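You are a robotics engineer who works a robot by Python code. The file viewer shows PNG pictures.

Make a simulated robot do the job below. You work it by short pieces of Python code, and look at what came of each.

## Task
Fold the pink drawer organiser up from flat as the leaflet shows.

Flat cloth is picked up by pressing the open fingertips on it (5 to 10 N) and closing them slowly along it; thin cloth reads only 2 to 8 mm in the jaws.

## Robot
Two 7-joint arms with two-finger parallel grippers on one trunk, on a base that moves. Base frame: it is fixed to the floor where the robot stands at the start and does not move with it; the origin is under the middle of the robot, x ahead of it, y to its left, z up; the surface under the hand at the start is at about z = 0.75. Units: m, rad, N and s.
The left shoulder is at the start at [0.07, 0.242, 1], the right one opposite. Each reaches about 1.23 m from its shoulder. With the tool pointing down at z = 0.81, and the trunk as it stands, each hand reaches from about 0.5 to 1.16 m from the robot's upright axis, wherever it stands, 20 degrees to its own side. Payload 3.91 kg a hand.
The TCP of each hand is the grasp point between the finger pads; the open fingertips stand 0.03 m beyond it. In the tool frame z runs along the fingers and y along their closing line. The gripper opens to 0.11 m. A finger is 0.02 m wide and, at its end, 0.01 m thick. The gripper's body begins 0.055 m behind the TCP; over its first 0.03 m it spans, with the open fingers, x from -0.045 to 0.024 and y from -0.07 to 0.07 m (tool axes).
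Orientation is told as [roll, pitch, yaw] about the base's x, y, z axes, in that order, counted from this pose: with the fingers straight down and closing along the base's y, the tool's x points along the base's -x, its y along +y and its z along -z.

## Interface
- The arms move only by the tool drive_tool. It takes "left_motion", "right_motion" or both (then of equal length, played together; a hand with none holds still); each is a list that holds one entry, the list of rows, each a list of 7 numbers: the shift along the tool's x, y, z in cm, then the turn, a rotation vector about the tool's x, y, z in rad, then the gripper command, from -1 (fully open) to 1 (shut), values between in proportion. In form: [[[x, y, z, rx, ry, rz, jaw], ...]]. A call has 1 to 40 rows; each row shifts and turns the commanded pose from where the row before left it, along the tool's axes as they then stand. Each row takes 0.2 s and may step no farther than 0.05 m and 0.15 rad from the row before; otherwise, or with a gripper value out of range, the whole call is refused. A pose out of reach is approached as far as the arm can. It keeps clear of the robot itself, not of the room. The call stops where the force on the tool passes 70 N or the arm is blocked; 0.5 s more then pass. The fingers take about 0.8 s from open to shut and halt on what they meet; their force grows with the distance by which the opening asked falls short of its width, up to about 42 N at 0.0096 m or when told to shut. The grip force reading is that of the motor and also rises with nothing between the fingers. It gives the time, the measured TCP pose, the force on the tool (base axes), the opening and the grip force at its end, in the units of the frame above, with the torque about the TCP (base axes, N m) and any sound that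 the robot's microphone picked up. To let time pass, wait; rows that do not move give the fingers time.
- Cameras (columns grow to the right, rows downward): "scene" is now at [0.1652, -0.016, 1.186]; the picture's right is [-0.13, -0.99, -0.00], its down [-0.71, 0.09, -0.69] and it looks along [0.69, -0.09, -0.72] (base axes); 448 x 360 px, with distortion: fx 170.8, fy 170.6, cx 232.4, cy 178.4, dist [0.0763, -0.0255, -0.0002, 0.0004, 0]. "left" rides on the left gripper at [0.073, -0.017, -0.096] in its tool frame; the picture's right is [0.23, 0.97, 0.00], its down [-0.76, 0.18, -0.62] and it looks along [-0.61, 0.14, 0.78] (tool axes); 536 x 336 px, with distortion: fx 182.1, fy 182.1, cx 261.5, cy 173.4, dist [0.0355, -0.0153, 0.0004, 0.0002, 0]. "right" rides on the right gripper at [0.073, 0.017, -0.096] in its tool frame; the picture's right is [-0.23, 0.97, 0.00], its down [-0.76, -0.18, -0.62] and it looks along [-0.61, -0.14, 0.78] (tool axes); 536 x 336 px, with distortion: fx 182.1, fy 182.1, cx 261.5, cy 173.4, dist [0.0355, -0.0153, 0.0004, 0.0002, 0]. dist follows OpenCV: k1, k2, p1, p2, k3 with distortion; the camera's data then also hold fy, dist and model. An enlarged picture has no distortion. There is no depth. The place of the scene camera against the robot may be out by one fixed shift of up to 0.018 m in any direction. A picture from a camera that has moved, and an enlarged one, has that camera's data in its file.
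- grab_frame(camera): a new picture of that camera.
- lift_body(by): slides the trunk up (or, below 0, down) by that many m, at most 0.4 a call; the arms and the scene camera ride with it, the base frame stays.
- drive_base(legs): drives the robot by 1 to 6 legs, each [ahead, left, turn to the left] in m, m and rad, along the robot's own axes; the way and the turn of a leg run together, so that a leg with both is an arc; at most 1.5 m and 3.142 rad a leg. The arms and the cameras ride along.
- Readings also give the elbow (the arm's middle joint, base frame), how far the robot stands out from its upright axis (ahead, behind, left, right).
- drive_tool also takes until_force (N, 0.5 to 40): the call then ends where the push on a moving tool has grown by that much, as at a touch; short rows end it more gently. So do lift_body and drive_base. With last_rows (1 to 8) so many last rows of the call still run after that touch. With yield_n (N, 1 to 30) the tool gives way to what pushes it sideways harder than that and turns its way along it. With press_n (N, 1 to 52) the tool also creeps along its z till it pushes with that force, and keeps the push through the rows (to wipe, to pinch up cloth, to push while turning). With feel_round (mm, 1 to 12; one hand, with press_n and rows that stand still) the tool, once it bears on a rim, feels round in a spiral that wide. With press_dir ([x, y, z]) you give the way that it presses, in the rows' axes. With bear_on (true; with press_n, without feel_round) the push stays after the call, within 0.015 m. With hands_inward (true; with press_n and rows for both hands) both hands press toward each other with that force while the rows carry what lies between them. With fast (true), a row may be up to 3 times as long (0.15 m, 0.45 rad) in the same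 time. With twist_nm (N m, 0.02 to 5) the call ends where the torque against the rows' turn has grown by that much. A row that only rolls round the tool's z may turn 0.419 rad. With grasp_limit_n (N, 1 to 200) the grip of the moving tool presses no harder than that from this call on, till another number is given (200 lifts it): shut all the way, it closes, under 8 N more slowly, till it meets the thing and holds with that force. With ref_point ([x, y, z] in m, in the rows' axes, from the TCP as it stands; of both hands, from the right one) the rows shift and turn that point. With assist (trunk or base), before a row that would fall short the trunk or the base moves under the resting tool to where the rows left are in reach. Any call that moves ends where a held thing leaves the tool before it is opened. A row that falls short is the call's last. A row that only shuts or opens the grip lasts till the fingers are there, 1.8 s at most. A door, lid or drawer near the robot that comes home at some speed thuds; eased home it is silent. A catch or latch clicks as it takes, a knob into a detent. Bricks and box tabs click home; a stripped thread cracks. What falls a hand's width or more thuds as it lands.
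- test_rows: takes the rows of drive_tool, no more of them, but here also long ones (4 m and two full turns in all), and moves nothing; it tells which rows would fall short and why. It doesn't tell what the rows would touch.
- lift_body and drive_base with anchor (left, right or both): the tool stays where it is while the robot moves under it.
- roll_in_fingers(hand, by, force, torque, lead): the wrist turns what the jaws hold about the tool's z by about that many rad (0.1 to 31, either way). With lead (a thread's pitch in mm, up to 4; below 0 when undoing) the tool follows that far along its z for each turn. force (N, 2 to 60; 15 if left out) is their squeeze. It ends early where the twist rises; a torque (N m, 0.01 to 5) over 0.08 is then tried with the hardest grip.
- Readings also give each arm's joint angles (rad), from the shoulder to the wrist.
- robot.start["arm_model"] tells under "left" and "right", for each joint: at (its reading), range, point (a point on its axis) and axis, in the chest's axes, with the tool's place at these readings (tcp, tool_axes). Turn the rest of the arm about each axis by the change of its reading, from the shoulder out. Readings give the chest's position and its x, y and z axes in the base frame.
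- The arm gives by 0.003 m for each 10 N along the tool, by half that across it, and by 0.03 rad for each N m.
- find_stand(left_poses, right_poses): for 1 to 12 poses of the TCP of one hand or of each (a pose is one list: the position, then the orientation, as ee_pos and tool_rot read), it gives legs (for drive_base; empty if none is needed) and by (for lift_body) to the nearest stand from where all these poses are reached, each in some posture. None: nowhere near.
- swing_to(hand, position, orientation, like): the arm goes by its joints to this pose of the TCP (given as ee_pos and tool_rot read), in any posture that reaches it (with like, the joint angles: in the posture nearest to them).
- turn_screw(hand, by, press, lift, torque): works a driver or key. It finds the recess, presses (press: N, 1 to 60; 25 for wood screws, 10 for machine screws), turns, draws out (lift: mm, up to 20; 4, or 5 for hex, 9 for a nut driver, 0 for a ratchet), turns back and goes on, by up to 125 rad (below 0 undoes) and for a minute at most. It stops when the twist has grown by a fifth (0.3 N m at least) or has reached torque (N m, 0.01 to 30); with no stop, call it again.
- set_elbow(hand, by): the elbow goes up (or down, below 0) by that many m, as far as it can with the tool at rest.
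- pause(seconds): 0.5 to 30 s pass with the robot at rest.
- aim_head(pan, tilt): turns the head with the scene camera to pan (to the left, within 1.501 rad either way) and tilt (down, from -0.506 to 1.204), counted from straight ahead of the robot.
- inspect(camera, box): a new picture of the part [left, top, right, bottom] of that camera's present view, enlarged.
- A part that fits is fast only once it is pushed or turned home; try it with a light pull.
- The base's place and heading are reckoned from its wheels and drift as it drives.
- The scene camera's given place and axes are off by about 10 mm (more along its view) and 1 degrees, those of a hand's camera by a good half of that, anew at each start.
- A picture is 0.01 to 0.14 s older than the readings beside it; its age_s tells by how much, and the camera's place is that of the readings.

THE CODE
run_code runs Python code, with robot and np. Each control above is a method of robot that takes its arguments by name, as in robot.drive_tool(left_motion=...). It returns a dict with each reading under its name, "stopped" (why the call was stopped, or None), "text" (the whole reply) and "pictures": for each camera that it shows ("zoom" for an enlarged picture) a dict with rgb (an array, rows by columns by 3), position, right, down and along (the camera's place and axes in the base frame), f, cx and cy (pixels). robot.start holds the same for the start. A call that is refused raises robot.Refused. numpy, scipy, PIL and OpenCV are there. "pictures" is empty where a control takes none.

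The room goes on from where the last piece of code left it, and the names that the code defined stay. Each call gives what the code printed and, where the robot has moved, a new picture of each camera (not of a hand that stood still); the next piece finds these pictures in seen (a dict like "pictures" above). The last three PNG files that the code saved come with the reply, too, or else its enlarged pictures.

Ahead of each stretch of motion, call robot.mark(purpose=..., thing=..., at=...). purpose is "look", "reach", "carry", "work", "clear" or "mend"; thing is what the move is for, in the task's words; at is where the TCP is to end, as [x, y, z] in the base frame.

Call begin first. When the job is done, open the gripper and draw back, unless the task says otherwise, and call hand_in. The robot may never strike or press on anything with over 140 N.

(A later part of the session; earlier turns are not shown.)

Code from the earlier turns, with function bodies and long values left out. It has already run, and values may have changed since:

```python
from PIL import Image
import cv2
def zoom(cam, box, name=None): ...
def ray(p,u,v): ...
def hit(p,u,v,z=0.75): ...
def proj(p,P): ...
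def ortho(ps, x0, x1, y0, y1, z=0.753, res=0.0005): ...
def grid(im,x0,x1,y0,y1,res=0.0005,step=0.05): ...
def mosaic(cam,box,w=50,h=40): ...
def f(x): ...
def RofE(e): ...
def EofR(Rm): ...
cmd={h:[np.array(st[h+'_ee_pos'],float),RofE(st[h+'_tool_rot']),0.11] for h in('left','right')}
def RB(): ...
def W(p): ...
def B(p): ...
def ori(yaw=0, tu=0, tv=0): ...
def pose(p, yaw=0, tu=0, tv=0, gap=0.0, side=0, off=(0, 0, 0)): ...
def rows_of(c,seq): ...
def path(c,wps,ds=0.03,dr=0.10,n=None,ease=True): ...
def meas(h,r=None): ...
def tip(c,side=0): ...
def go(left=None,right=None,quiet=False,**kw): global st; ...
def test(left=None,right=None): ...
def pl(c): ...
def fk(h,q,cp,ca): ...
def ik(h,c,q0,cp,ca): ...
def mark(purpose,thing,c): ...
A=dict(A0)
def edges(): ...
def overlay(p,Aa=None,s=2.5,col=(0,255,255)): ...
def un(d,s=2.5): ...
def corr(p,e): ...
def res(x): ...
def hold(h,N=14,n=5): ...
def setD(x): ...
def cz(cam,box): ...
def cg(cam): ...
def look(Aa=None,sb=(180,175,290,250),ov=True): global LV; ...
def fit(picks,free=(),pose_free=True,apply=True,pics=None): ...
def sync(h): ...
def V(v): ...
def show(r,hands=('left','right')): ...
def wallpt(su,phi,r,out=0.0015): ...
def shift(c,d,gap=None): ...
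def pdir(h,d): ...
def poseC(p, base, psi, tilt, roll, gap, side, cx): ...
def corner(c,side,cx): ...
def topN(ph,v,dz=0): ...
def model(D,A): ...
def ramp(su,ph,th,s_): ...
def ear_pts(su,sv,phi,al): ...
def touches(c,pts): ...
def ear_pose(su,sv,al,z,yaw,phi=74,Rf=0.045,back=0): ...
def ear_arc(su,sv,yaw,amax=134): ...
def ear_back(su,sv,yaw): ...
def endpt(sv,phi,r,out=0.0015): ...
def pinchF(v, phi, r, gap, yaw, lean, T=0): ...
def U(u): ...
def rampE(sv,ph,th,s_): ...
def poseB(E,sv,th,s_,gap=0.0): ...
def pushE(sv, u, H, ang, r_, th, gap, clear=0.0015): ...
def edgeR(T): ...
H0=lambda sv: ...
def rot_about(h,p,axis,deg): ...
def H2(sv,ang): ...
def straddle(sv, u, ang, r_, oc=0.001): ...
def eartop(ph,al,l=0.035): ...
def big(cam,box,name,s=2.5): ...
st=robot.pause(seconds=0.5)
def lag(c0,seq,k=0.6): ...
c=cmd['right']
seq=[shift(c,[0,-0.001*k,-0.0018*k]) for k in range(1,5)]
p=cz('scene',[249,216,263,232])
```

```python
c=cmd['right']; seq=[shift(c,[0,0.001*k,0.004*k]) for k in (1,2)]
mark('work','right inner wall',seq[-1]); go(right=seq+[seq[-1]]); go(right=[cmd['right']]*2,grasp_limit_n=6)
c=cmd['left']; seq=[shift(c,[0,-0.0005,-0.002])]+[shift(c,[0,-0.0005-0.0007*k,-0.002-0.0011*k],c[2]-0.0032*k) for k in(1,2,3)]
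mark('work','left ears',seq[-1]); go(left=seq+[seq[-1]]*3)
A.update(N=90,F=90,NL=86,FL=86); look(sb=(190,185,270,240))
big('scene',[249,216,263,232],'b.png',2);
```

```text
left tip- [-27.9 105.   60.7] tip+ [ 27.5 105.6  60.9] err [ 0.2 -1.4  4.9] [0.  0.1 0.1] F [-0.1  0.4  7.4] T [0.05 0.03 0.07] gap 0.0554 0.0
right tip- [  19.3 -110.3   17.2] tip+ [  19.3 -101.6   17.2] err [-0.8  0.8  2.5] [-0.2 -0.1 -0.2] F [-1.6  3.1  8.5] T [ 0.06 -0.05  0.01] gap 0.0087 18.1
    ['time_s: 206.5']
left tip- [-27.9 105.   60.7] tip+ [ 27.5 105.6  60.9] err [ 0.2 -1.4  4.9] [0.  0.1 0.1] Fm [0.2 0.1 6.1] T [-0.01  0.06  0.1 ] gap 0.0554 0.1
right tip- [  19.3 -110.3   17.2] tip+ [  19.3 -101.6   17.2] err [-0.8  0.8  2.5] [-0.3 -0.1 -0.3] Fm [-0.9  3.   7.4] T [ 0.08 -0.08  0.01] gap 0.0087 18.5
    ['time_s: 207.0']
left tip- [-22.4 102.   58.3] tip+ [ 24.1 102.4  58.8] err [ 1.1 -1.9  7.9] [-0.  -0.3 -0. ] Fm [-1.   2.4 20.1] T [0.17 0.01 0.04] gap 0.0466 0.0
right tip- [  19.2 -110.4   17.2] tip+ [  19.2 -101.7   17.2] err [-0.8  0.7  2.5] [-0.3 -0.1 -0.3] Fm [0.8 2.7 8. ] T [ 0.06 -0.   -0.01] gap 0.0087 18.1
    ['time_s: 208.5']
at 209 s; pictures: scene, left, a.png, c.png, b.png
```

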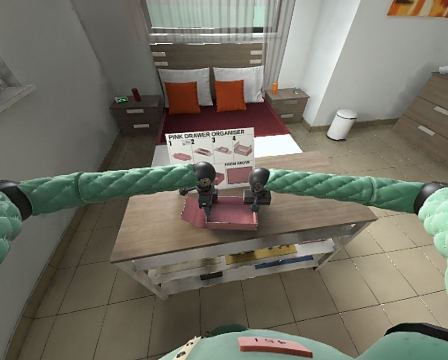

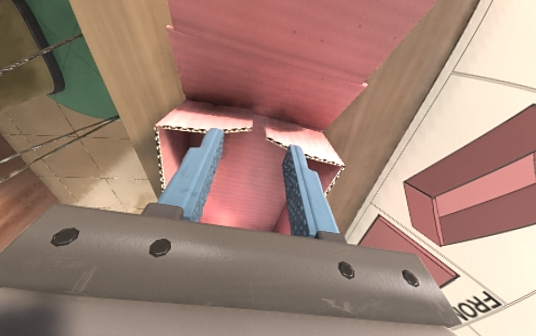

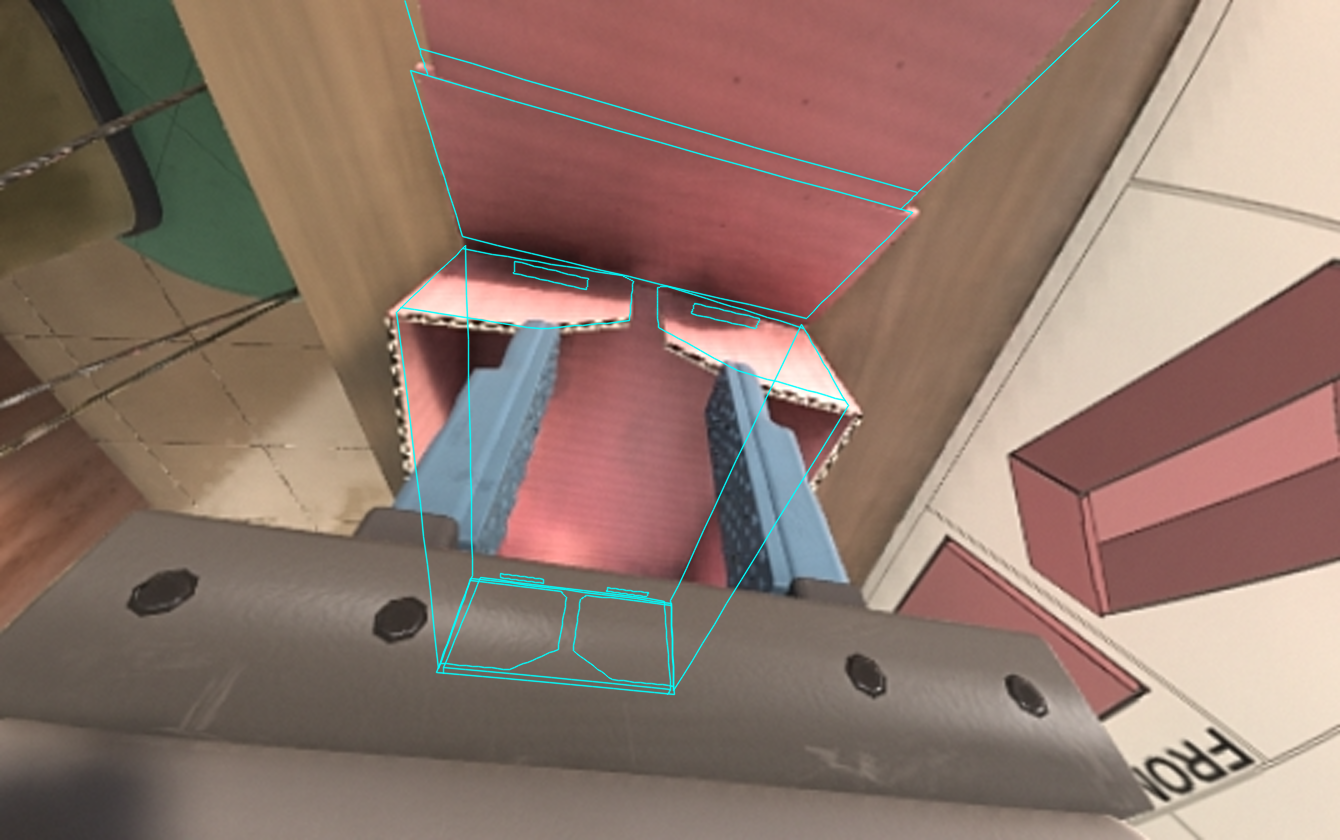

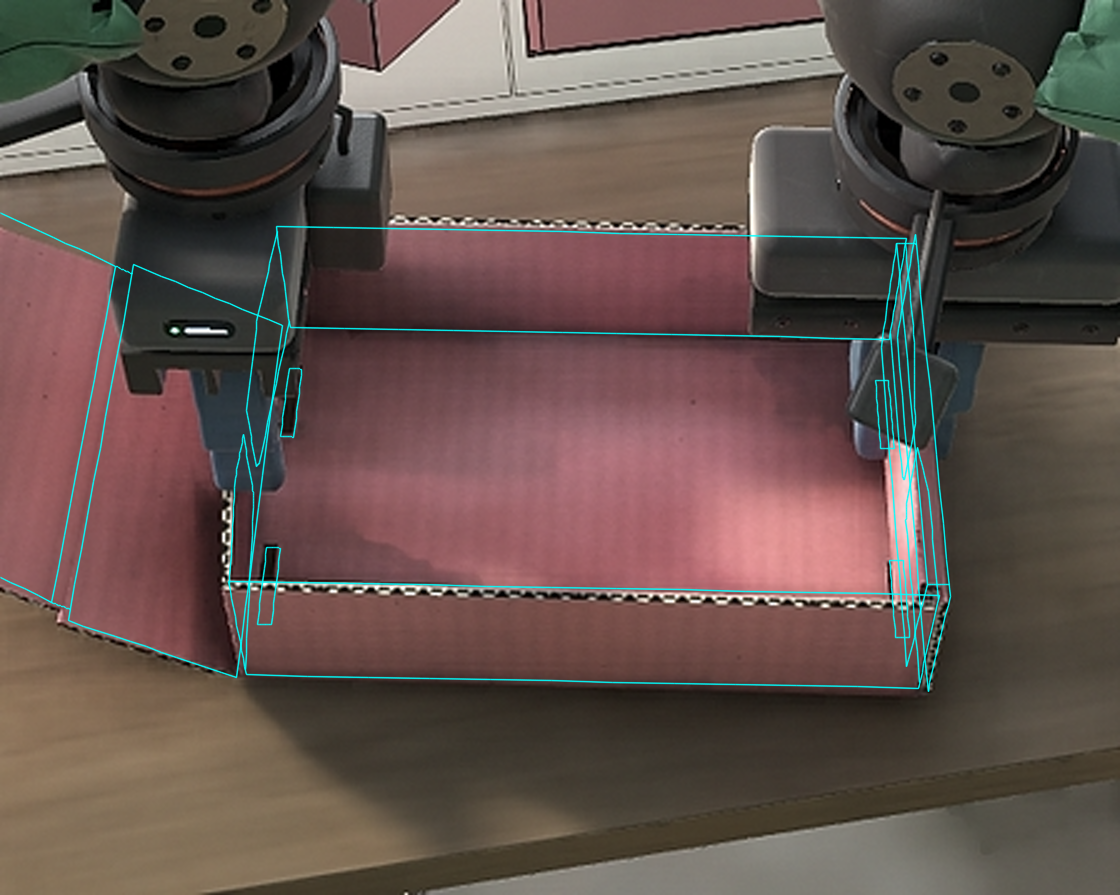

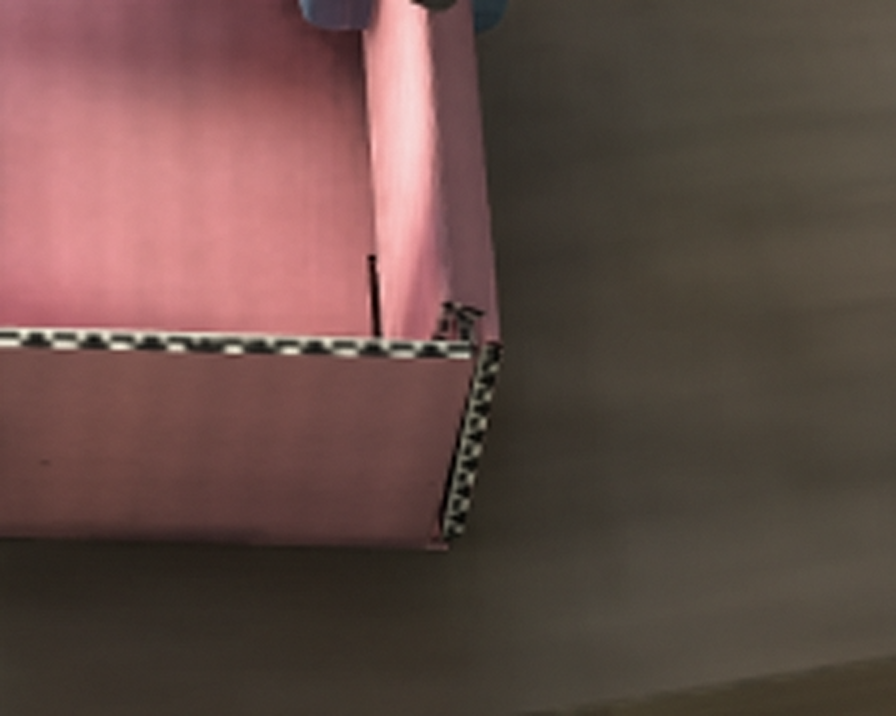

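```python
c=cmd['right']; seq=[shift(c,[0,-0.0005*k,-0.0021*k]) for k in range(1,7)]
mark('work','right inner wall',seq[-1]); go(right=seq+[seq[-1]]*3,grasp_limit_n=200)
big('right',[205,10,295,100],'a.png'); big('scene',[249,216,263,232],'b.png',2);
```

```text
left tip- [-22.  101.9  58.1] tip+ [ 23.9 102.3  58.7] err [ 1.1 -1.9  7.8] [-0.2 -0.4  0.1] Fm [-0.3  1.5 19.2] T [ 0.14 -0.06  0.02] gap 0.0459 0.1
right tip- [  19.  -108.8   12.8] tip+ [  19.  -100.1   12.8] err [-1.1  5.3 10.7] [-0.2 -0.1 -0.3] Fm [-2.5  6.1 27.6] T [-0.02  0.03 -0.03] gap 0.0087 19.0
    ['time_s: 210.4']
at 210 s; pictures: scene, right, a.png, b.png
```

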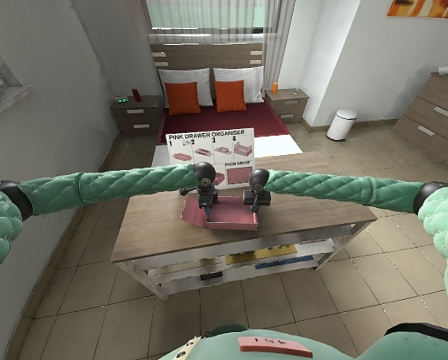

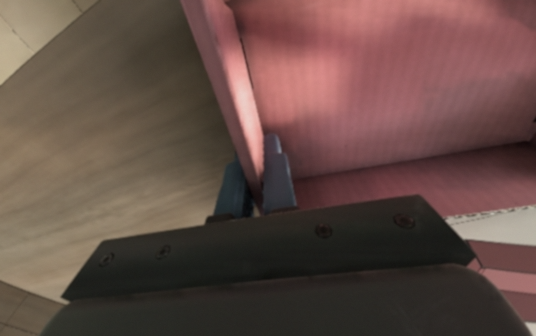

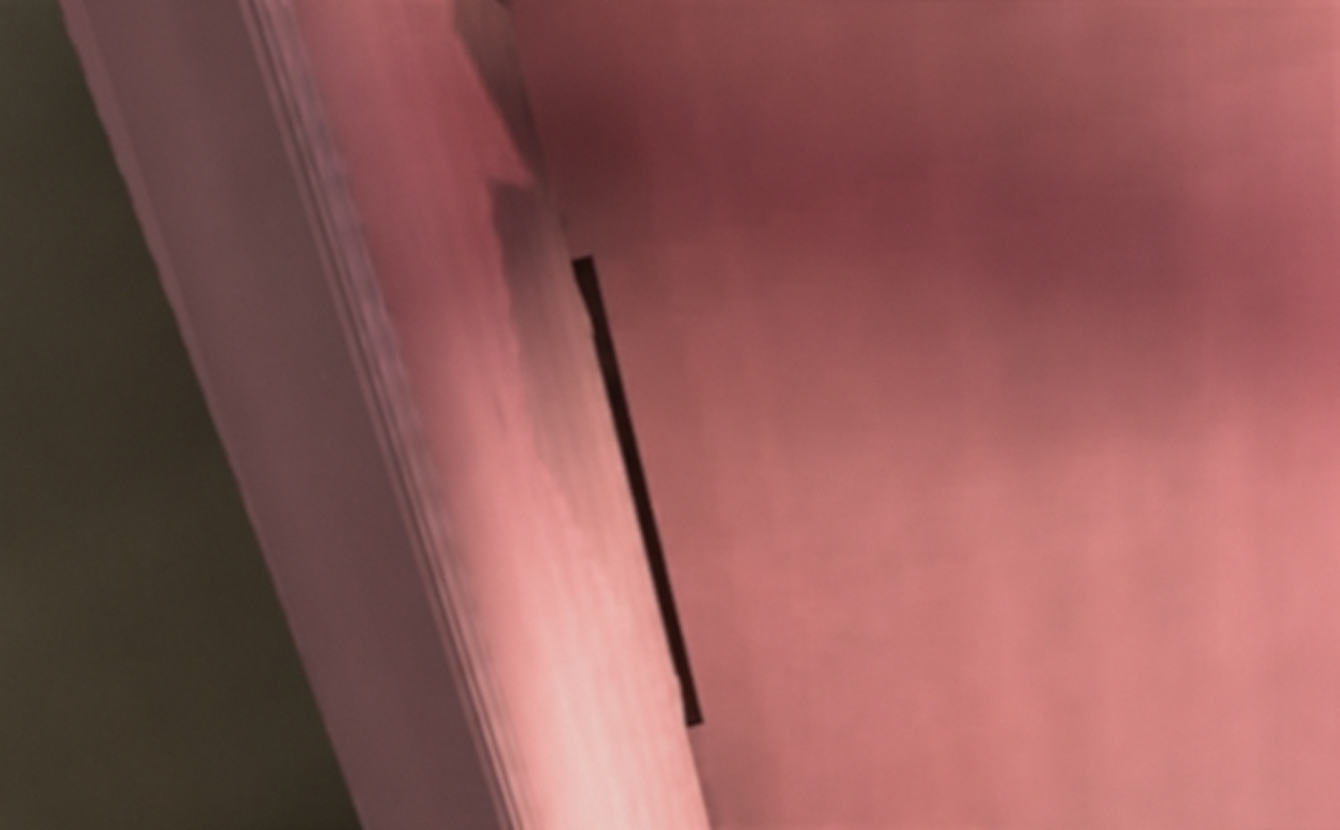

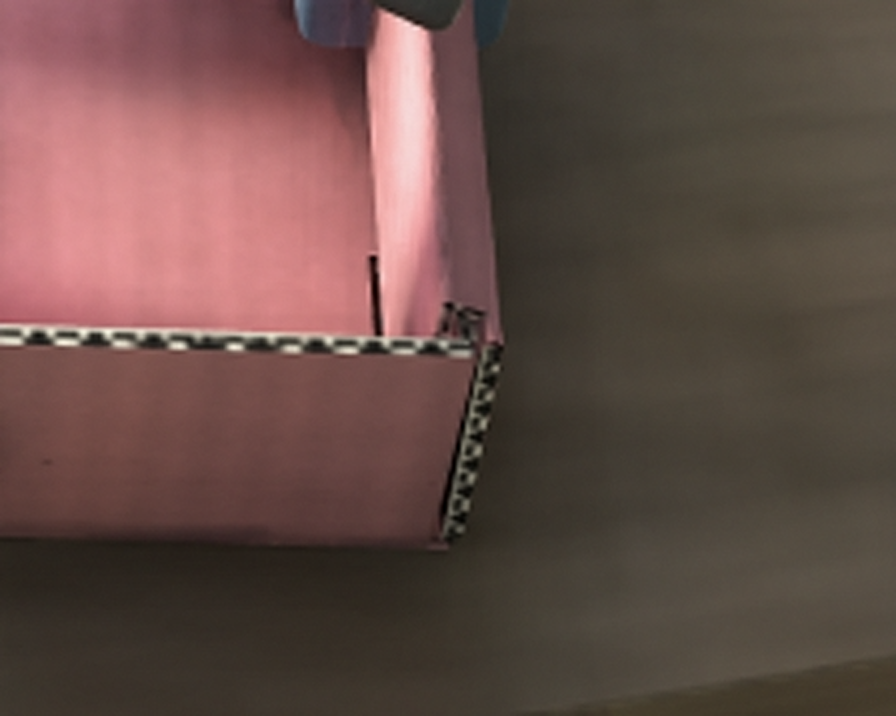

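```python
c=cmd['right']; a_=shift(c,[0,0.0035,0.0105])
seq=[shift(c,[0,0.0017,0.005]),a_,a_,shift(a_,[0,0.002,0.0005],0.013)]
mark('work','right inner wall',seq[-1]); go(right=seq+[seq[-1]]*3)
big('right',[170,10,340,200],'a.png'); big('scene',[245,202,265,228],'b.png',2);
```

```text
left tip- [-21.8 101.8  58. ] tip+ [ 23.9 102.   58.5] err [ 1.2 -2.2  7.6] [ 0.  -0.3 -0.2] Fm [-1.7  2.7 18.3] T [ 0.12 -0.08  0.  ] gap 0.0457 0.0
right tip- [  19.2 -110.8   14.3] tip+ [ 19.2 -97.8  14.3] err [-0.8 -0.1  1.2] [-0.1  0.  -0.3] Fm [ 0.4  0.9 -0.5] T [ 0.06 -0.03 -0.01] gap 0.013 0.8
    ['time_s: 211.9']
at 212 s; pictures: scene, right, a.png, b.png
```

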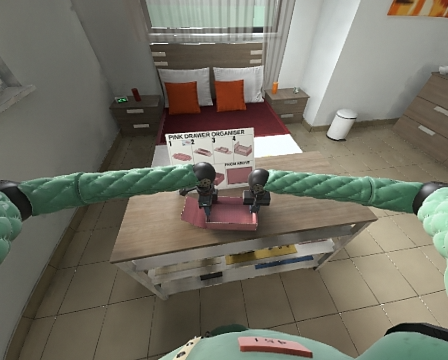

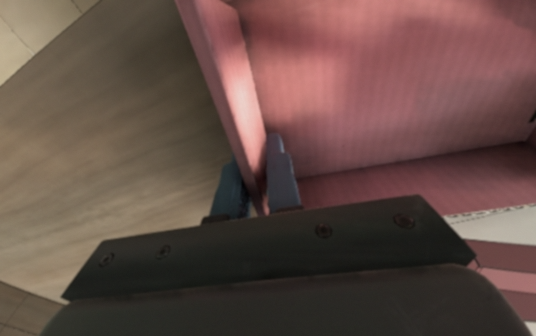

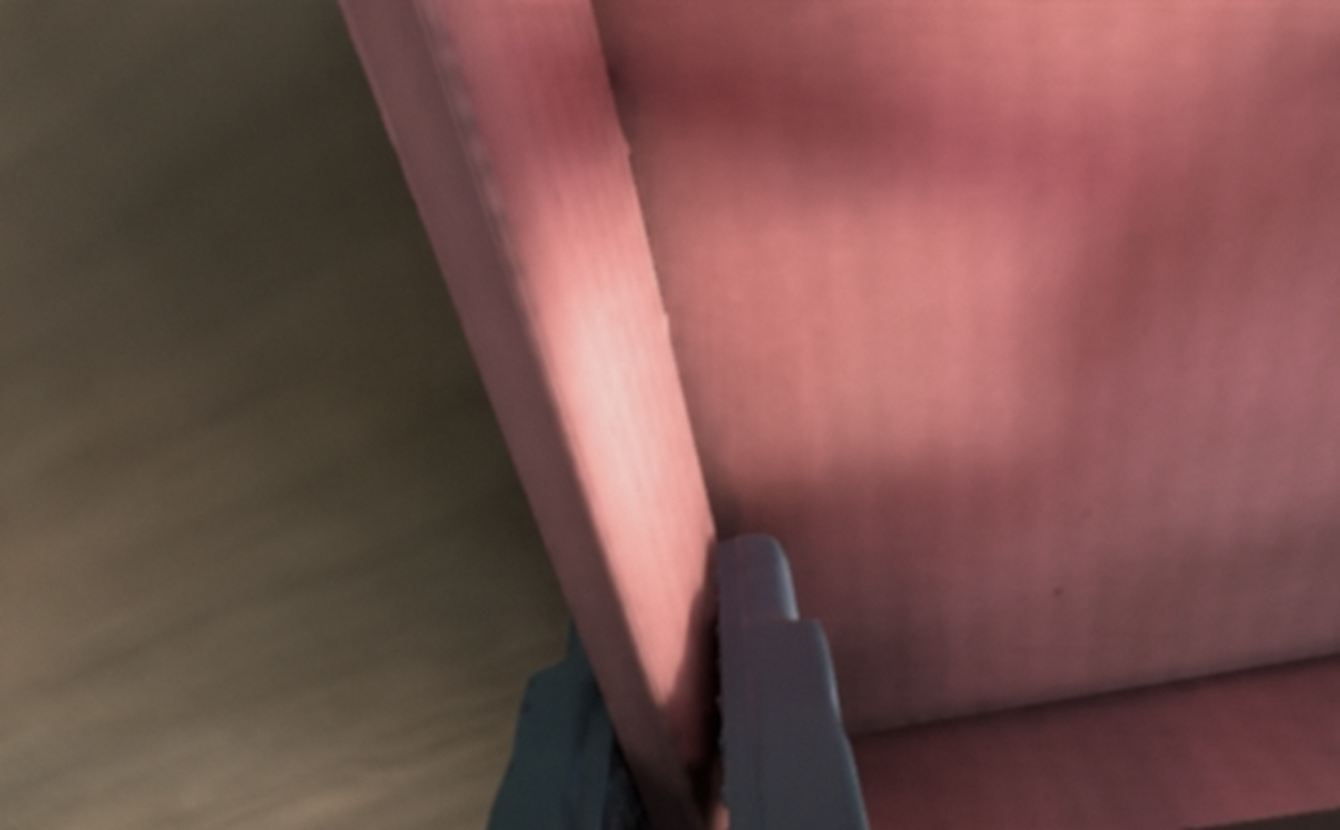

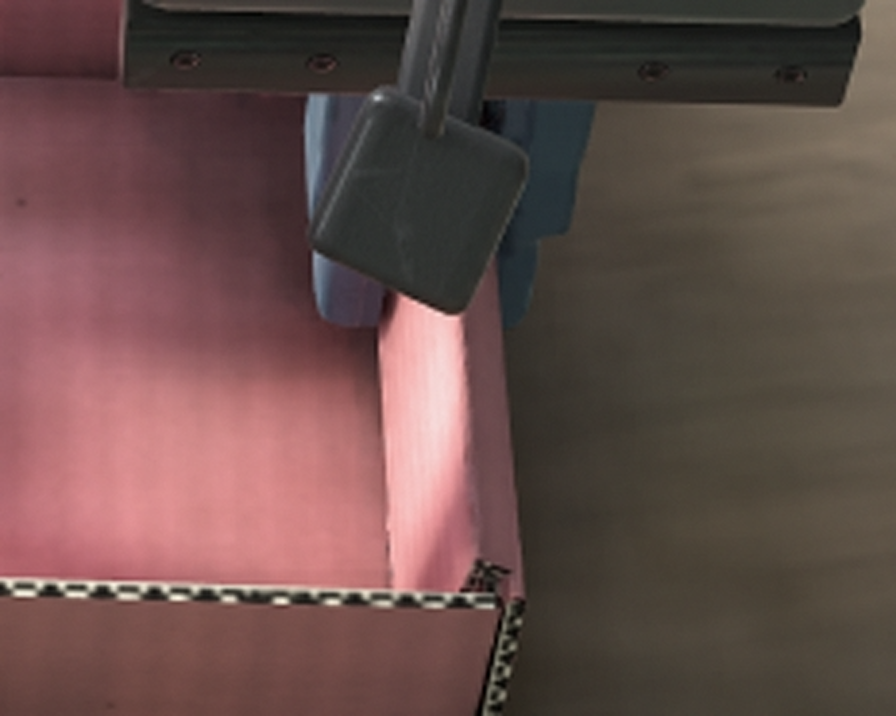

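```python
sync('right')
vc=tip(cmd['right'])[1]
Rw=[pose([0.015,vc,0.018],0,-28,0,0.013)]
Lw=[pose([-0.003,0.098,0.08],-86,1,-1,0.045),pose([-0.022,0.01,0.10],-40,9,-10,0.015),pose([-0.036,-0.100,0.082],0,15,-15,0.0)]
sr=path(cmd['right'],Rw,ds=0.01,dr=0.07); sl=path(cmd['left'],Lw,ds=0.02)
if 'every row' in test([cmd['left']]*len(sr)+sl+[pose([-0.036,-0.100,0.055],0,15,-15,0.0)],sr)['text']:
    mark('work','right inner wall',Rw[-1]); go(right=sr)
    mark('reach','top of the right end wall',Lw[-1]); go(left=sl); sync('left')
A.update(N=85,F=85,R1=65,R2=110); look(sb=(190,175,300,250))
```

```text
every row is in reach
left tip- [-21.5 101.6  58. ] tip+ [ 23.8 102.   58.5] err [ 1.3 -2.3  7.6] [-0.  -0.3 -0.1] F [-2.   0.5 18.6] T [ 0.12 -0.05  0.03] gap 0.0453 0.0
right tip- [  13.9 -110.3   18.1] tip+ [ 13.8 -97.4  18.1] err [-1.2  0.4  0.1] [-0.  -0.2  0.1] F [0.5 2.1 0.2] T [ 0.   -0.03 -0.02] gap 0.0129 0.2
    ['time_s: 213.9']
left tip- [ -35.3 -100.7   81.7] tip+ [ -35.3 -100.7   81.7] err [ 0.6 -0.7 -0.3] [ 0.  -0.   0.2] F [0.3 0.3 0.6] T [-0.    0.01  0.  ] gap 0.0 32.6
right tip- [  14.1 -110.    16.8] tip+ [ 14.1 -97.   16.8] err [-1.   0.8 -1.2] [-0.  -0.2  0.1] F [-0.5  0.3  0.5] T [ 0.02 -0.03 -0.02] gap 0.013 1.3
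    ['time_s: 218.1']
at 218 s; pictures: scene, right, left, a.png, b.png, c.png
```

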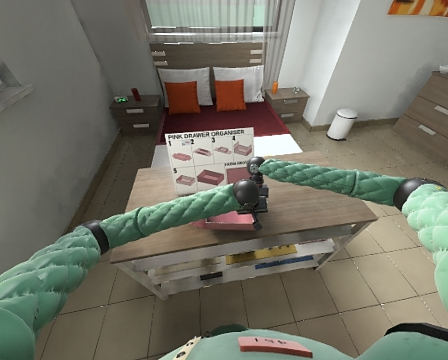

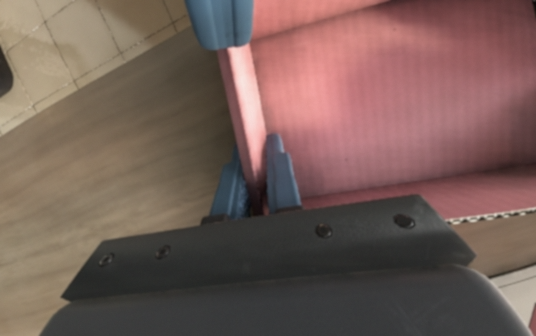

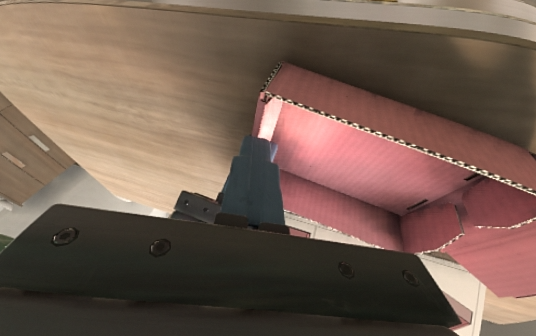

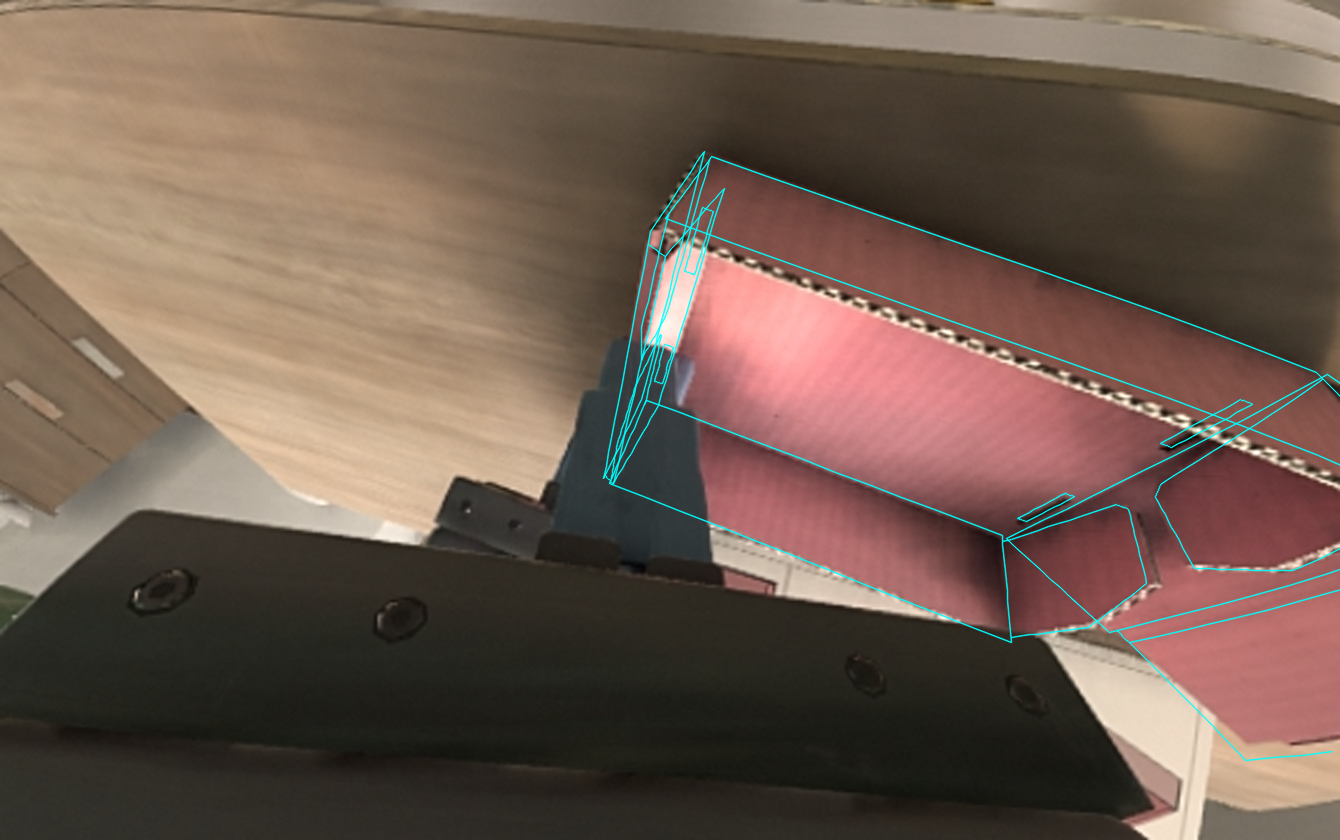

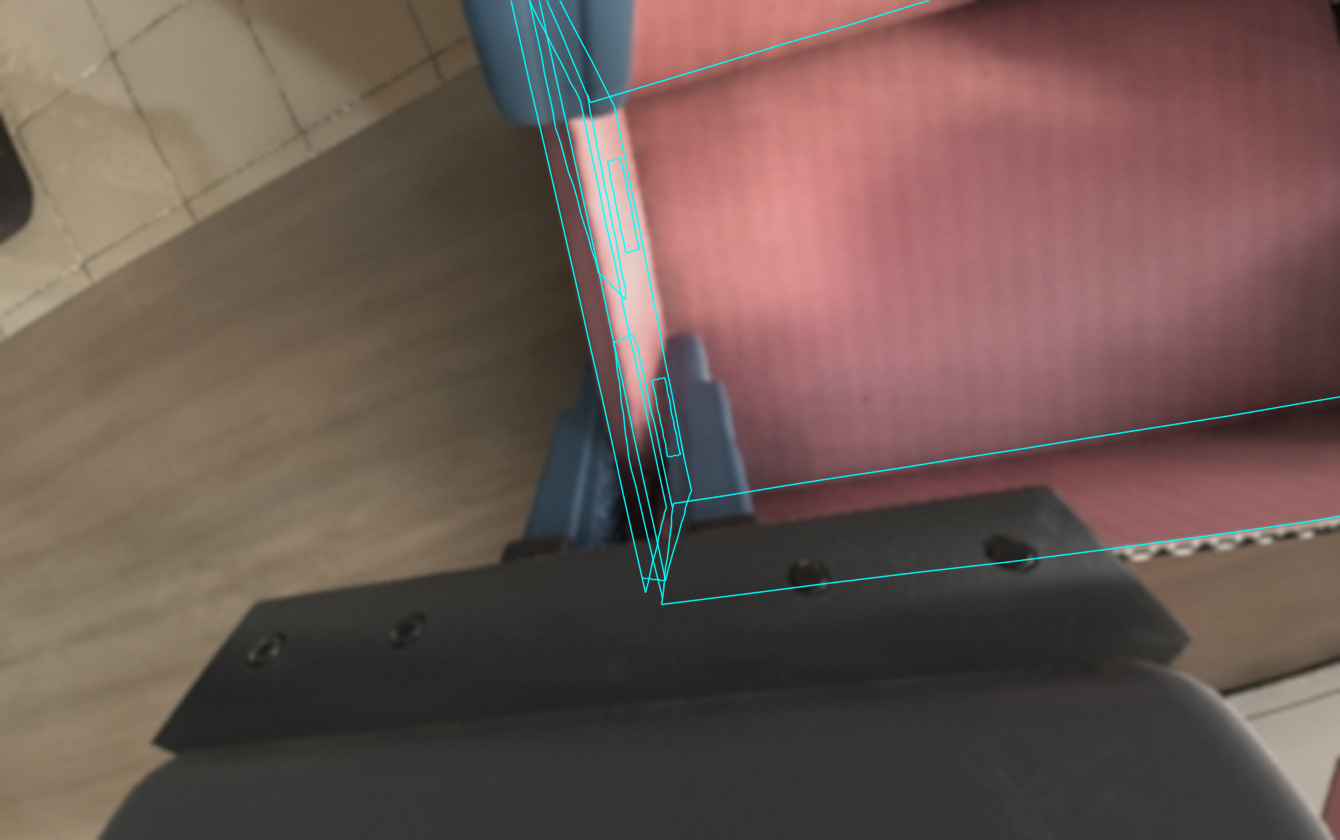

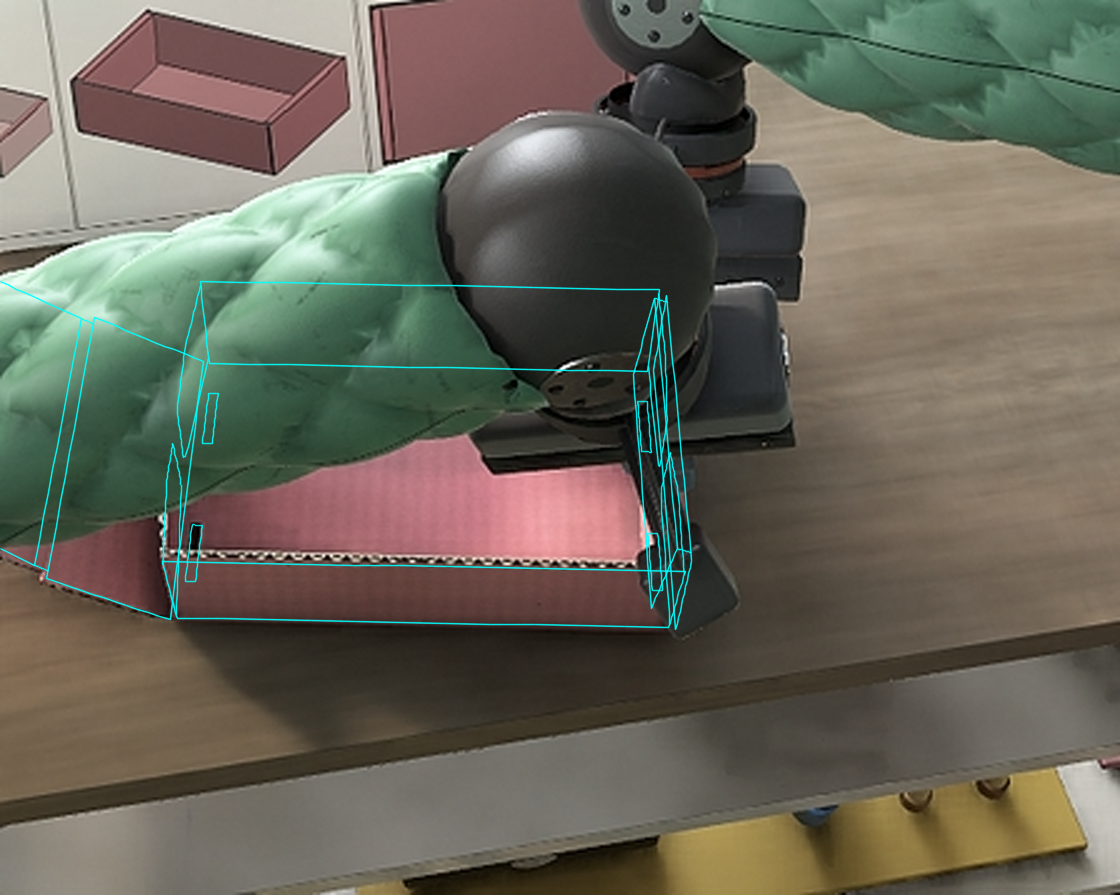

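```python
e=pose([-0.036,-0.0985,0.060],0,15,-15,0.0)
mark('work','top of the right end wall',e)
r=go(left=path(cmd['left'],[pose([-0.036,-0.0985,0.075],0,15,-15,0.0),e],ds=0.003,ease=False),until_force=3)
if r['stopped']:
    c=cmd['left']; s_=[shift(c,[0,0,-0.0023*k]) for k in(1,2,3)]; go(left=s_+[s_[-1]]*2)
    sync('right'); c=cmd['right']; s_=[shift(c,[0,-0.0017,0],0.0095)]*2+[shift(c,[0,-0.002,0],0.0063)]; go(right=s_+[s_[-1]]*3)
big('right',[170,10,340,200],'a.png'); big('left',[225,50,335,150],'b.png');
```

```text
left tip- [-36.6 -98.8  68.3] tip+ [-36.6 -98.8  68.3] err [0. 0. 0.] [0. 0. 0.] F [1.3 1.3 0.8] T [ 0.02 -0.01 -0.01] gap 0.0 32.6
right tip- [  14.1 -110.2   16.8] tip+ [ 14.1 -97.1  16.8] err [-1.   0.7 -1.2] [-0.  -0.2  0.1] F [-0.4 -0.6 -0.5] T [-0.01  0.02  0.01] gap 0.0131 1.5
    ['time_s: 220.1', "stopped in row 8 (left hand): the force on the tool changed by as much as was asked; the commanded pose now lies on the row's line, as far along as the tool got"]
left tip- [-36.5 -99.6  66.5] tip+ [-36.5 -99.6  66.5] err [ 0.2 -0.4  5. ] [-0.7 -0.  -0.4] Fm [ 0.2  0.3 14. ] T [-0.15 -0.01  0.01] gap 0.0 32.8
right tip- [  14.1 -110.2   16.8] tip+ [ 14.  -97.2  16.7] err [-1.1  0.7 -1.2] [-0.1 -0.3  0.2] Fm [ 0.6 -0.6  0.5] T [ 0.03  0.   -0.01] gap 0.013 1.2
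    ['time_s: 221.2']
left tip- [-36.4 -99.6  66. ] tip+ [-36.4 -99.6  66. ] err [ 0.2 -0.5  4.5] [-0.6 -0.  -0.4] Fm [-0.4  1.  12.6] T [-0.13  0.01 -0.01] gap 0.0 32.4
right tip- [  14.9 -110.2   16.1] tip+ [  14.9 -101.6   16.1] err [ 0.8 -0.3 -0.7] [ 0.1  0.1 -0.1] Fm [1.1 1.  0.1] T [ 0.02 -0.06 -0.07] gap 0.0086 20.3
    ['time_s: 222.8']
at 223 s; pictures: scene, right, left, a.png, b.png
```

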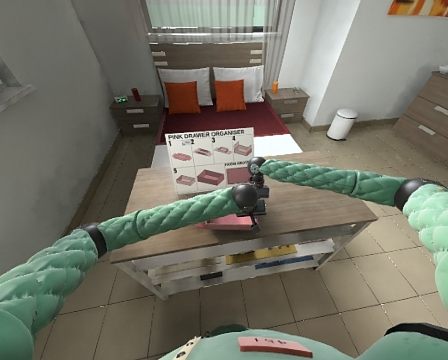

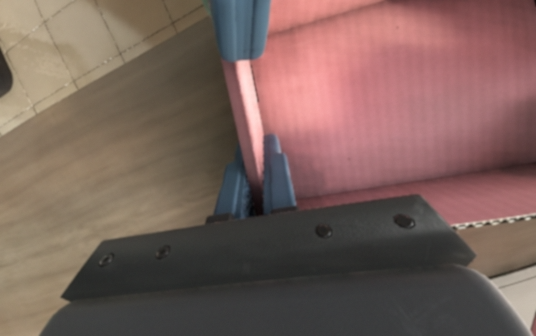

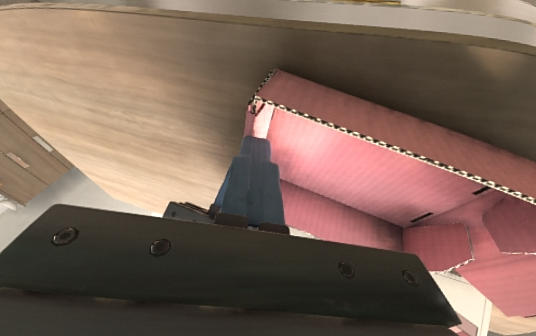

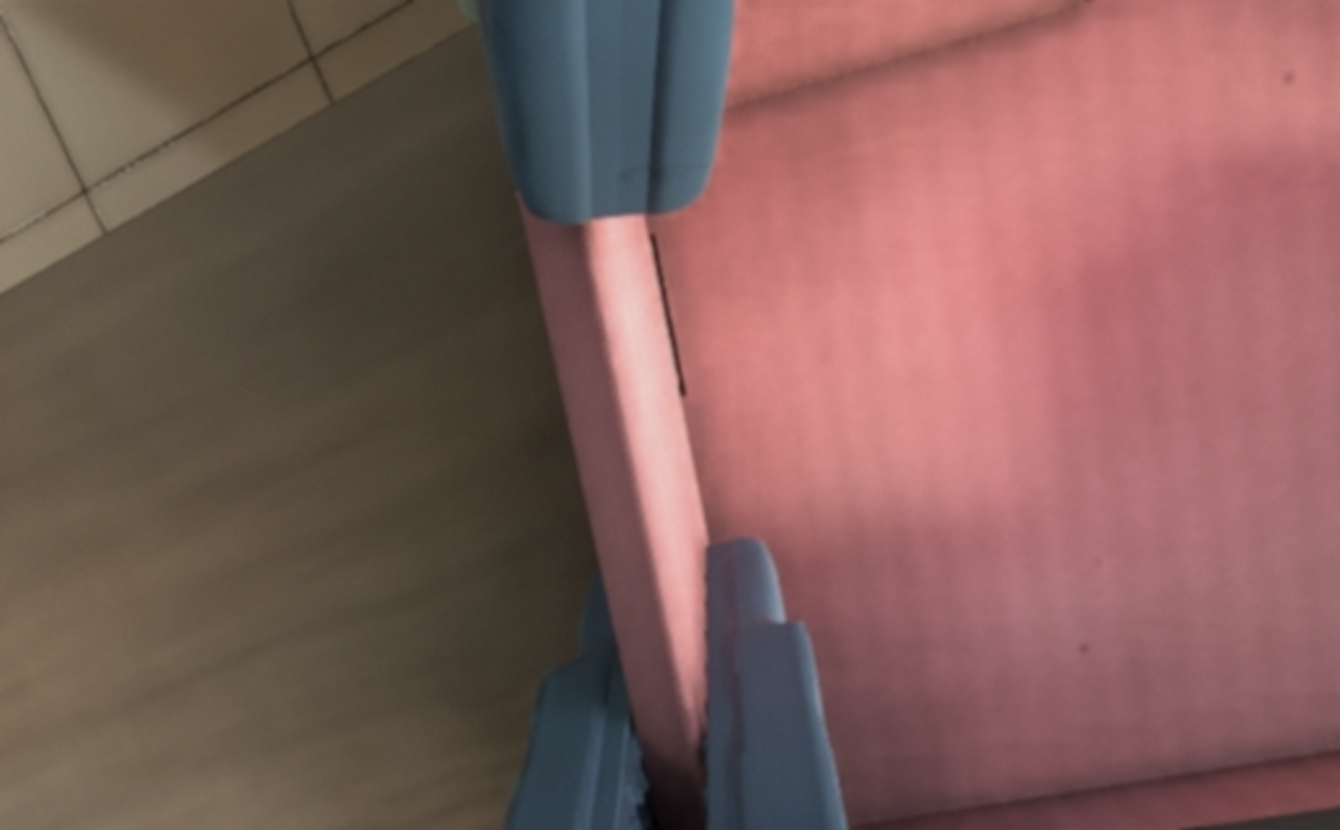

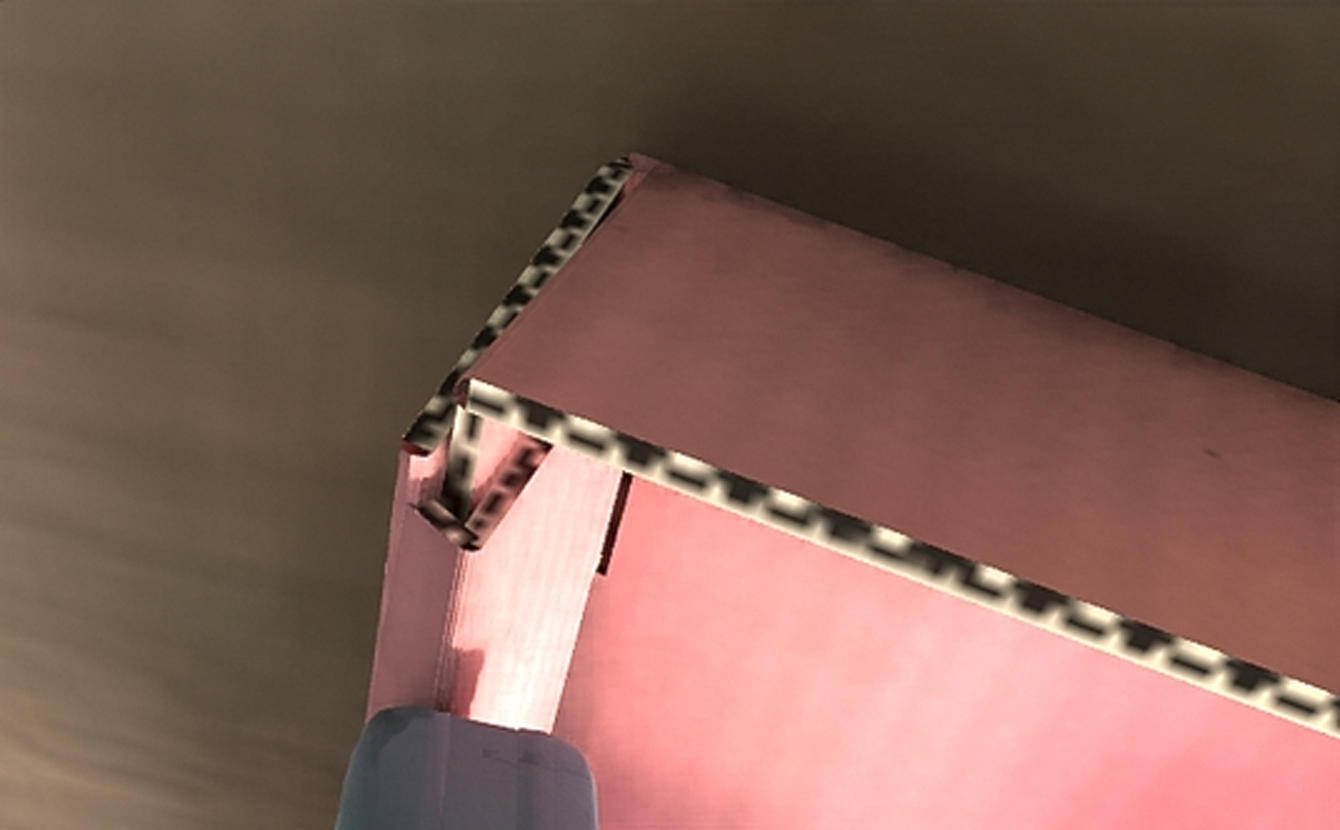

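```python
c=cmd['right']; mark('work','top of the right end wall',shift(meas('left'),[0,0,-0.003]))
go(right=[shift(c,[0,0.0003,0],0.0095)]*3)
c=cmd['left']; s_=[shift(c,[0,0.0003*k,-0.0022*k]) for k in(1,2,3,4)]; go(left=s_+[s_[-1]]*3)
big('right',[170,10,340,200],'a.png'); big('left',[225,50,335,150],'b.png');
```

```text
left tip- [-37.  -99.3  65.3] tip+ [-37.  -99.3  65.3] err [-0.4 -0.2  3.8] [-0.6 -0.  -0.4] Fm [-0.4  1.3 11.9] T [-0.1  -0.    0.01] gap 0.0 32.0
right tip- [  14.7 -110.6   16.4] tip+ [  14.7 -101.4   16.4] err [ 0.7 -0.7 -0.4] [ 0.2  0.1 -0.1] Fm [0.1 1.2 0.3] T [0.06 0.03 0.  ] gap 0.0092 0.9
    ['time_s: 223.6']
left tip- [-36.7 -98.   64.1] tip+ [-36.7 -98.   64.1] err [-0.2  0.2 11.3] [-1.2 -0.2 -0.4] Fm [-0.1 -1.2 29.6] T [-0.37  0.02 -0.02] gap 0.0 33.2
right tip- [  14.4 -110.9   15.6] tip+ [  14.4 -100.9   15.6] err [ 0.4 -0.6 -1.2] [ 0.   0.2 -0.2] Fm [ 0.8  1.6 -0.2] T [-0.05 -0.04  0.  ] gap 0.01 1.2
    ['time_s: 225.2']
at 226 s; pictures: scene, left, a.png, b.png
```

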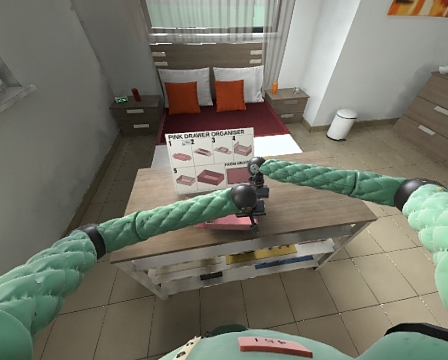

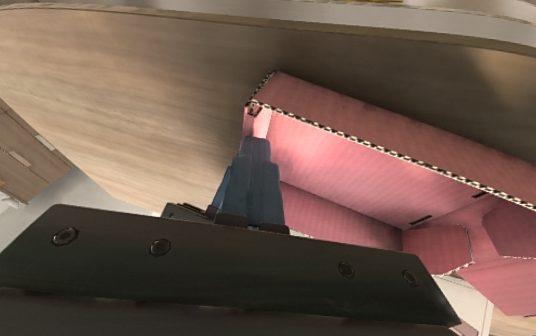

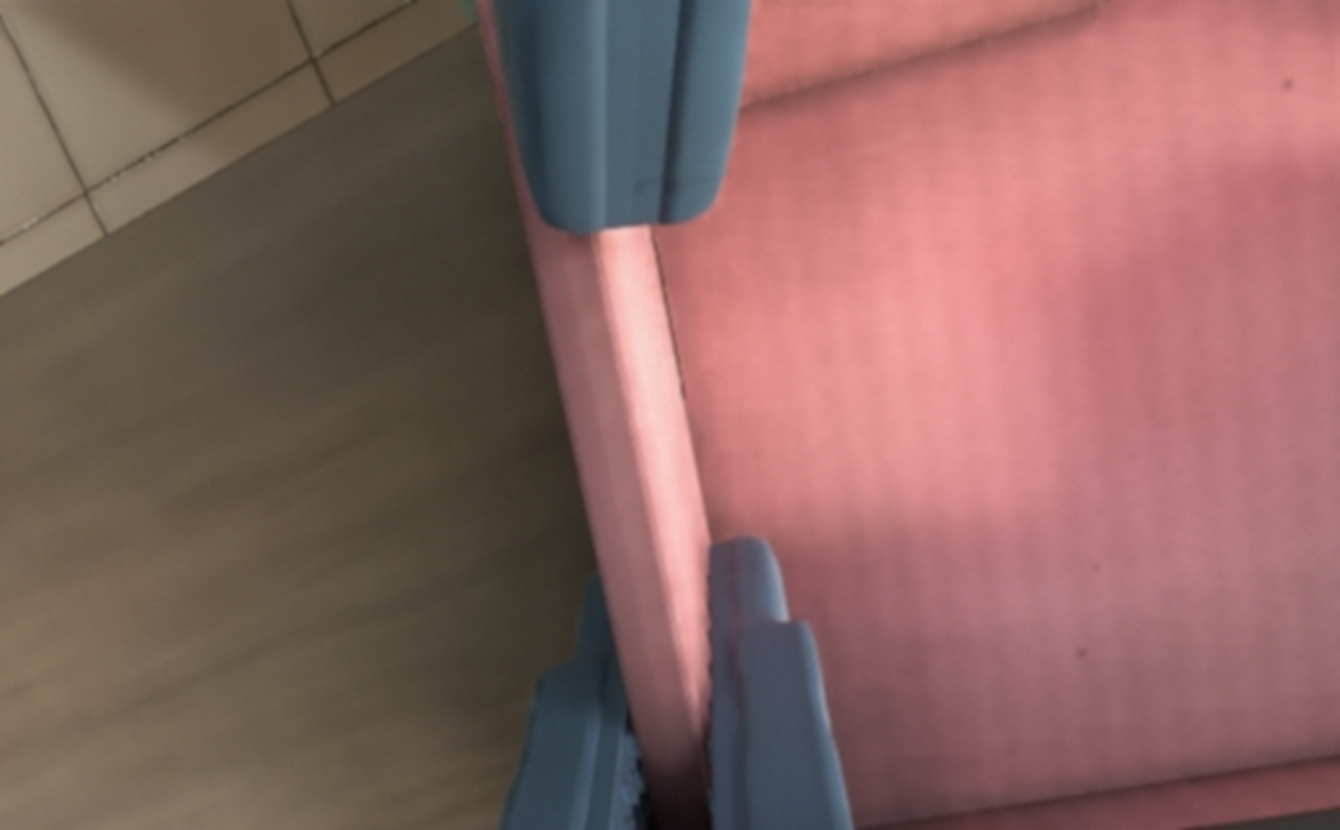

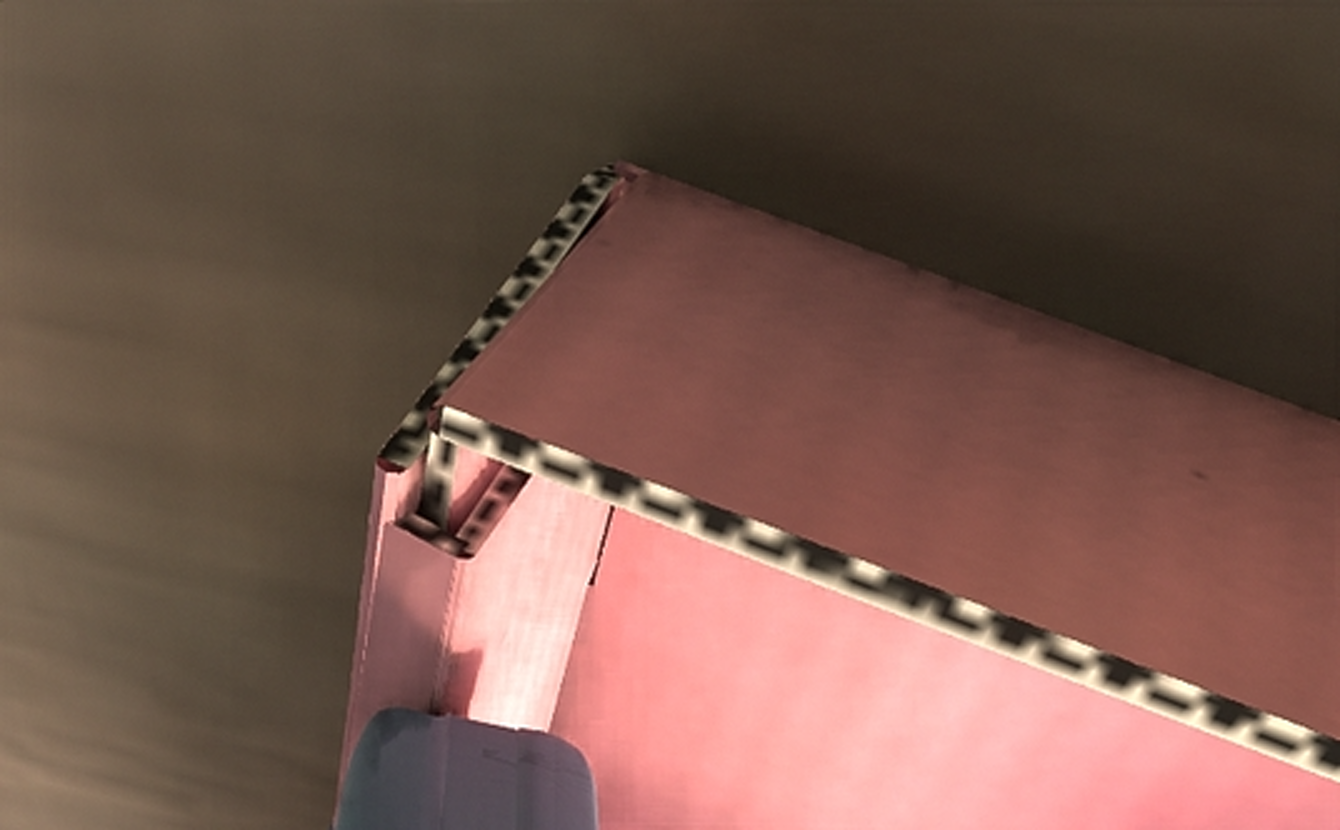

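```python
big('right',[170,10,340,200],'a.png',2.5); big('left',[190,30,380,190],'b.png',2.5); big('scene',[180,175,290,250],'c.png',2.5);
```

```text
at 226 s; pictures: a.png, b.png, c.png
```

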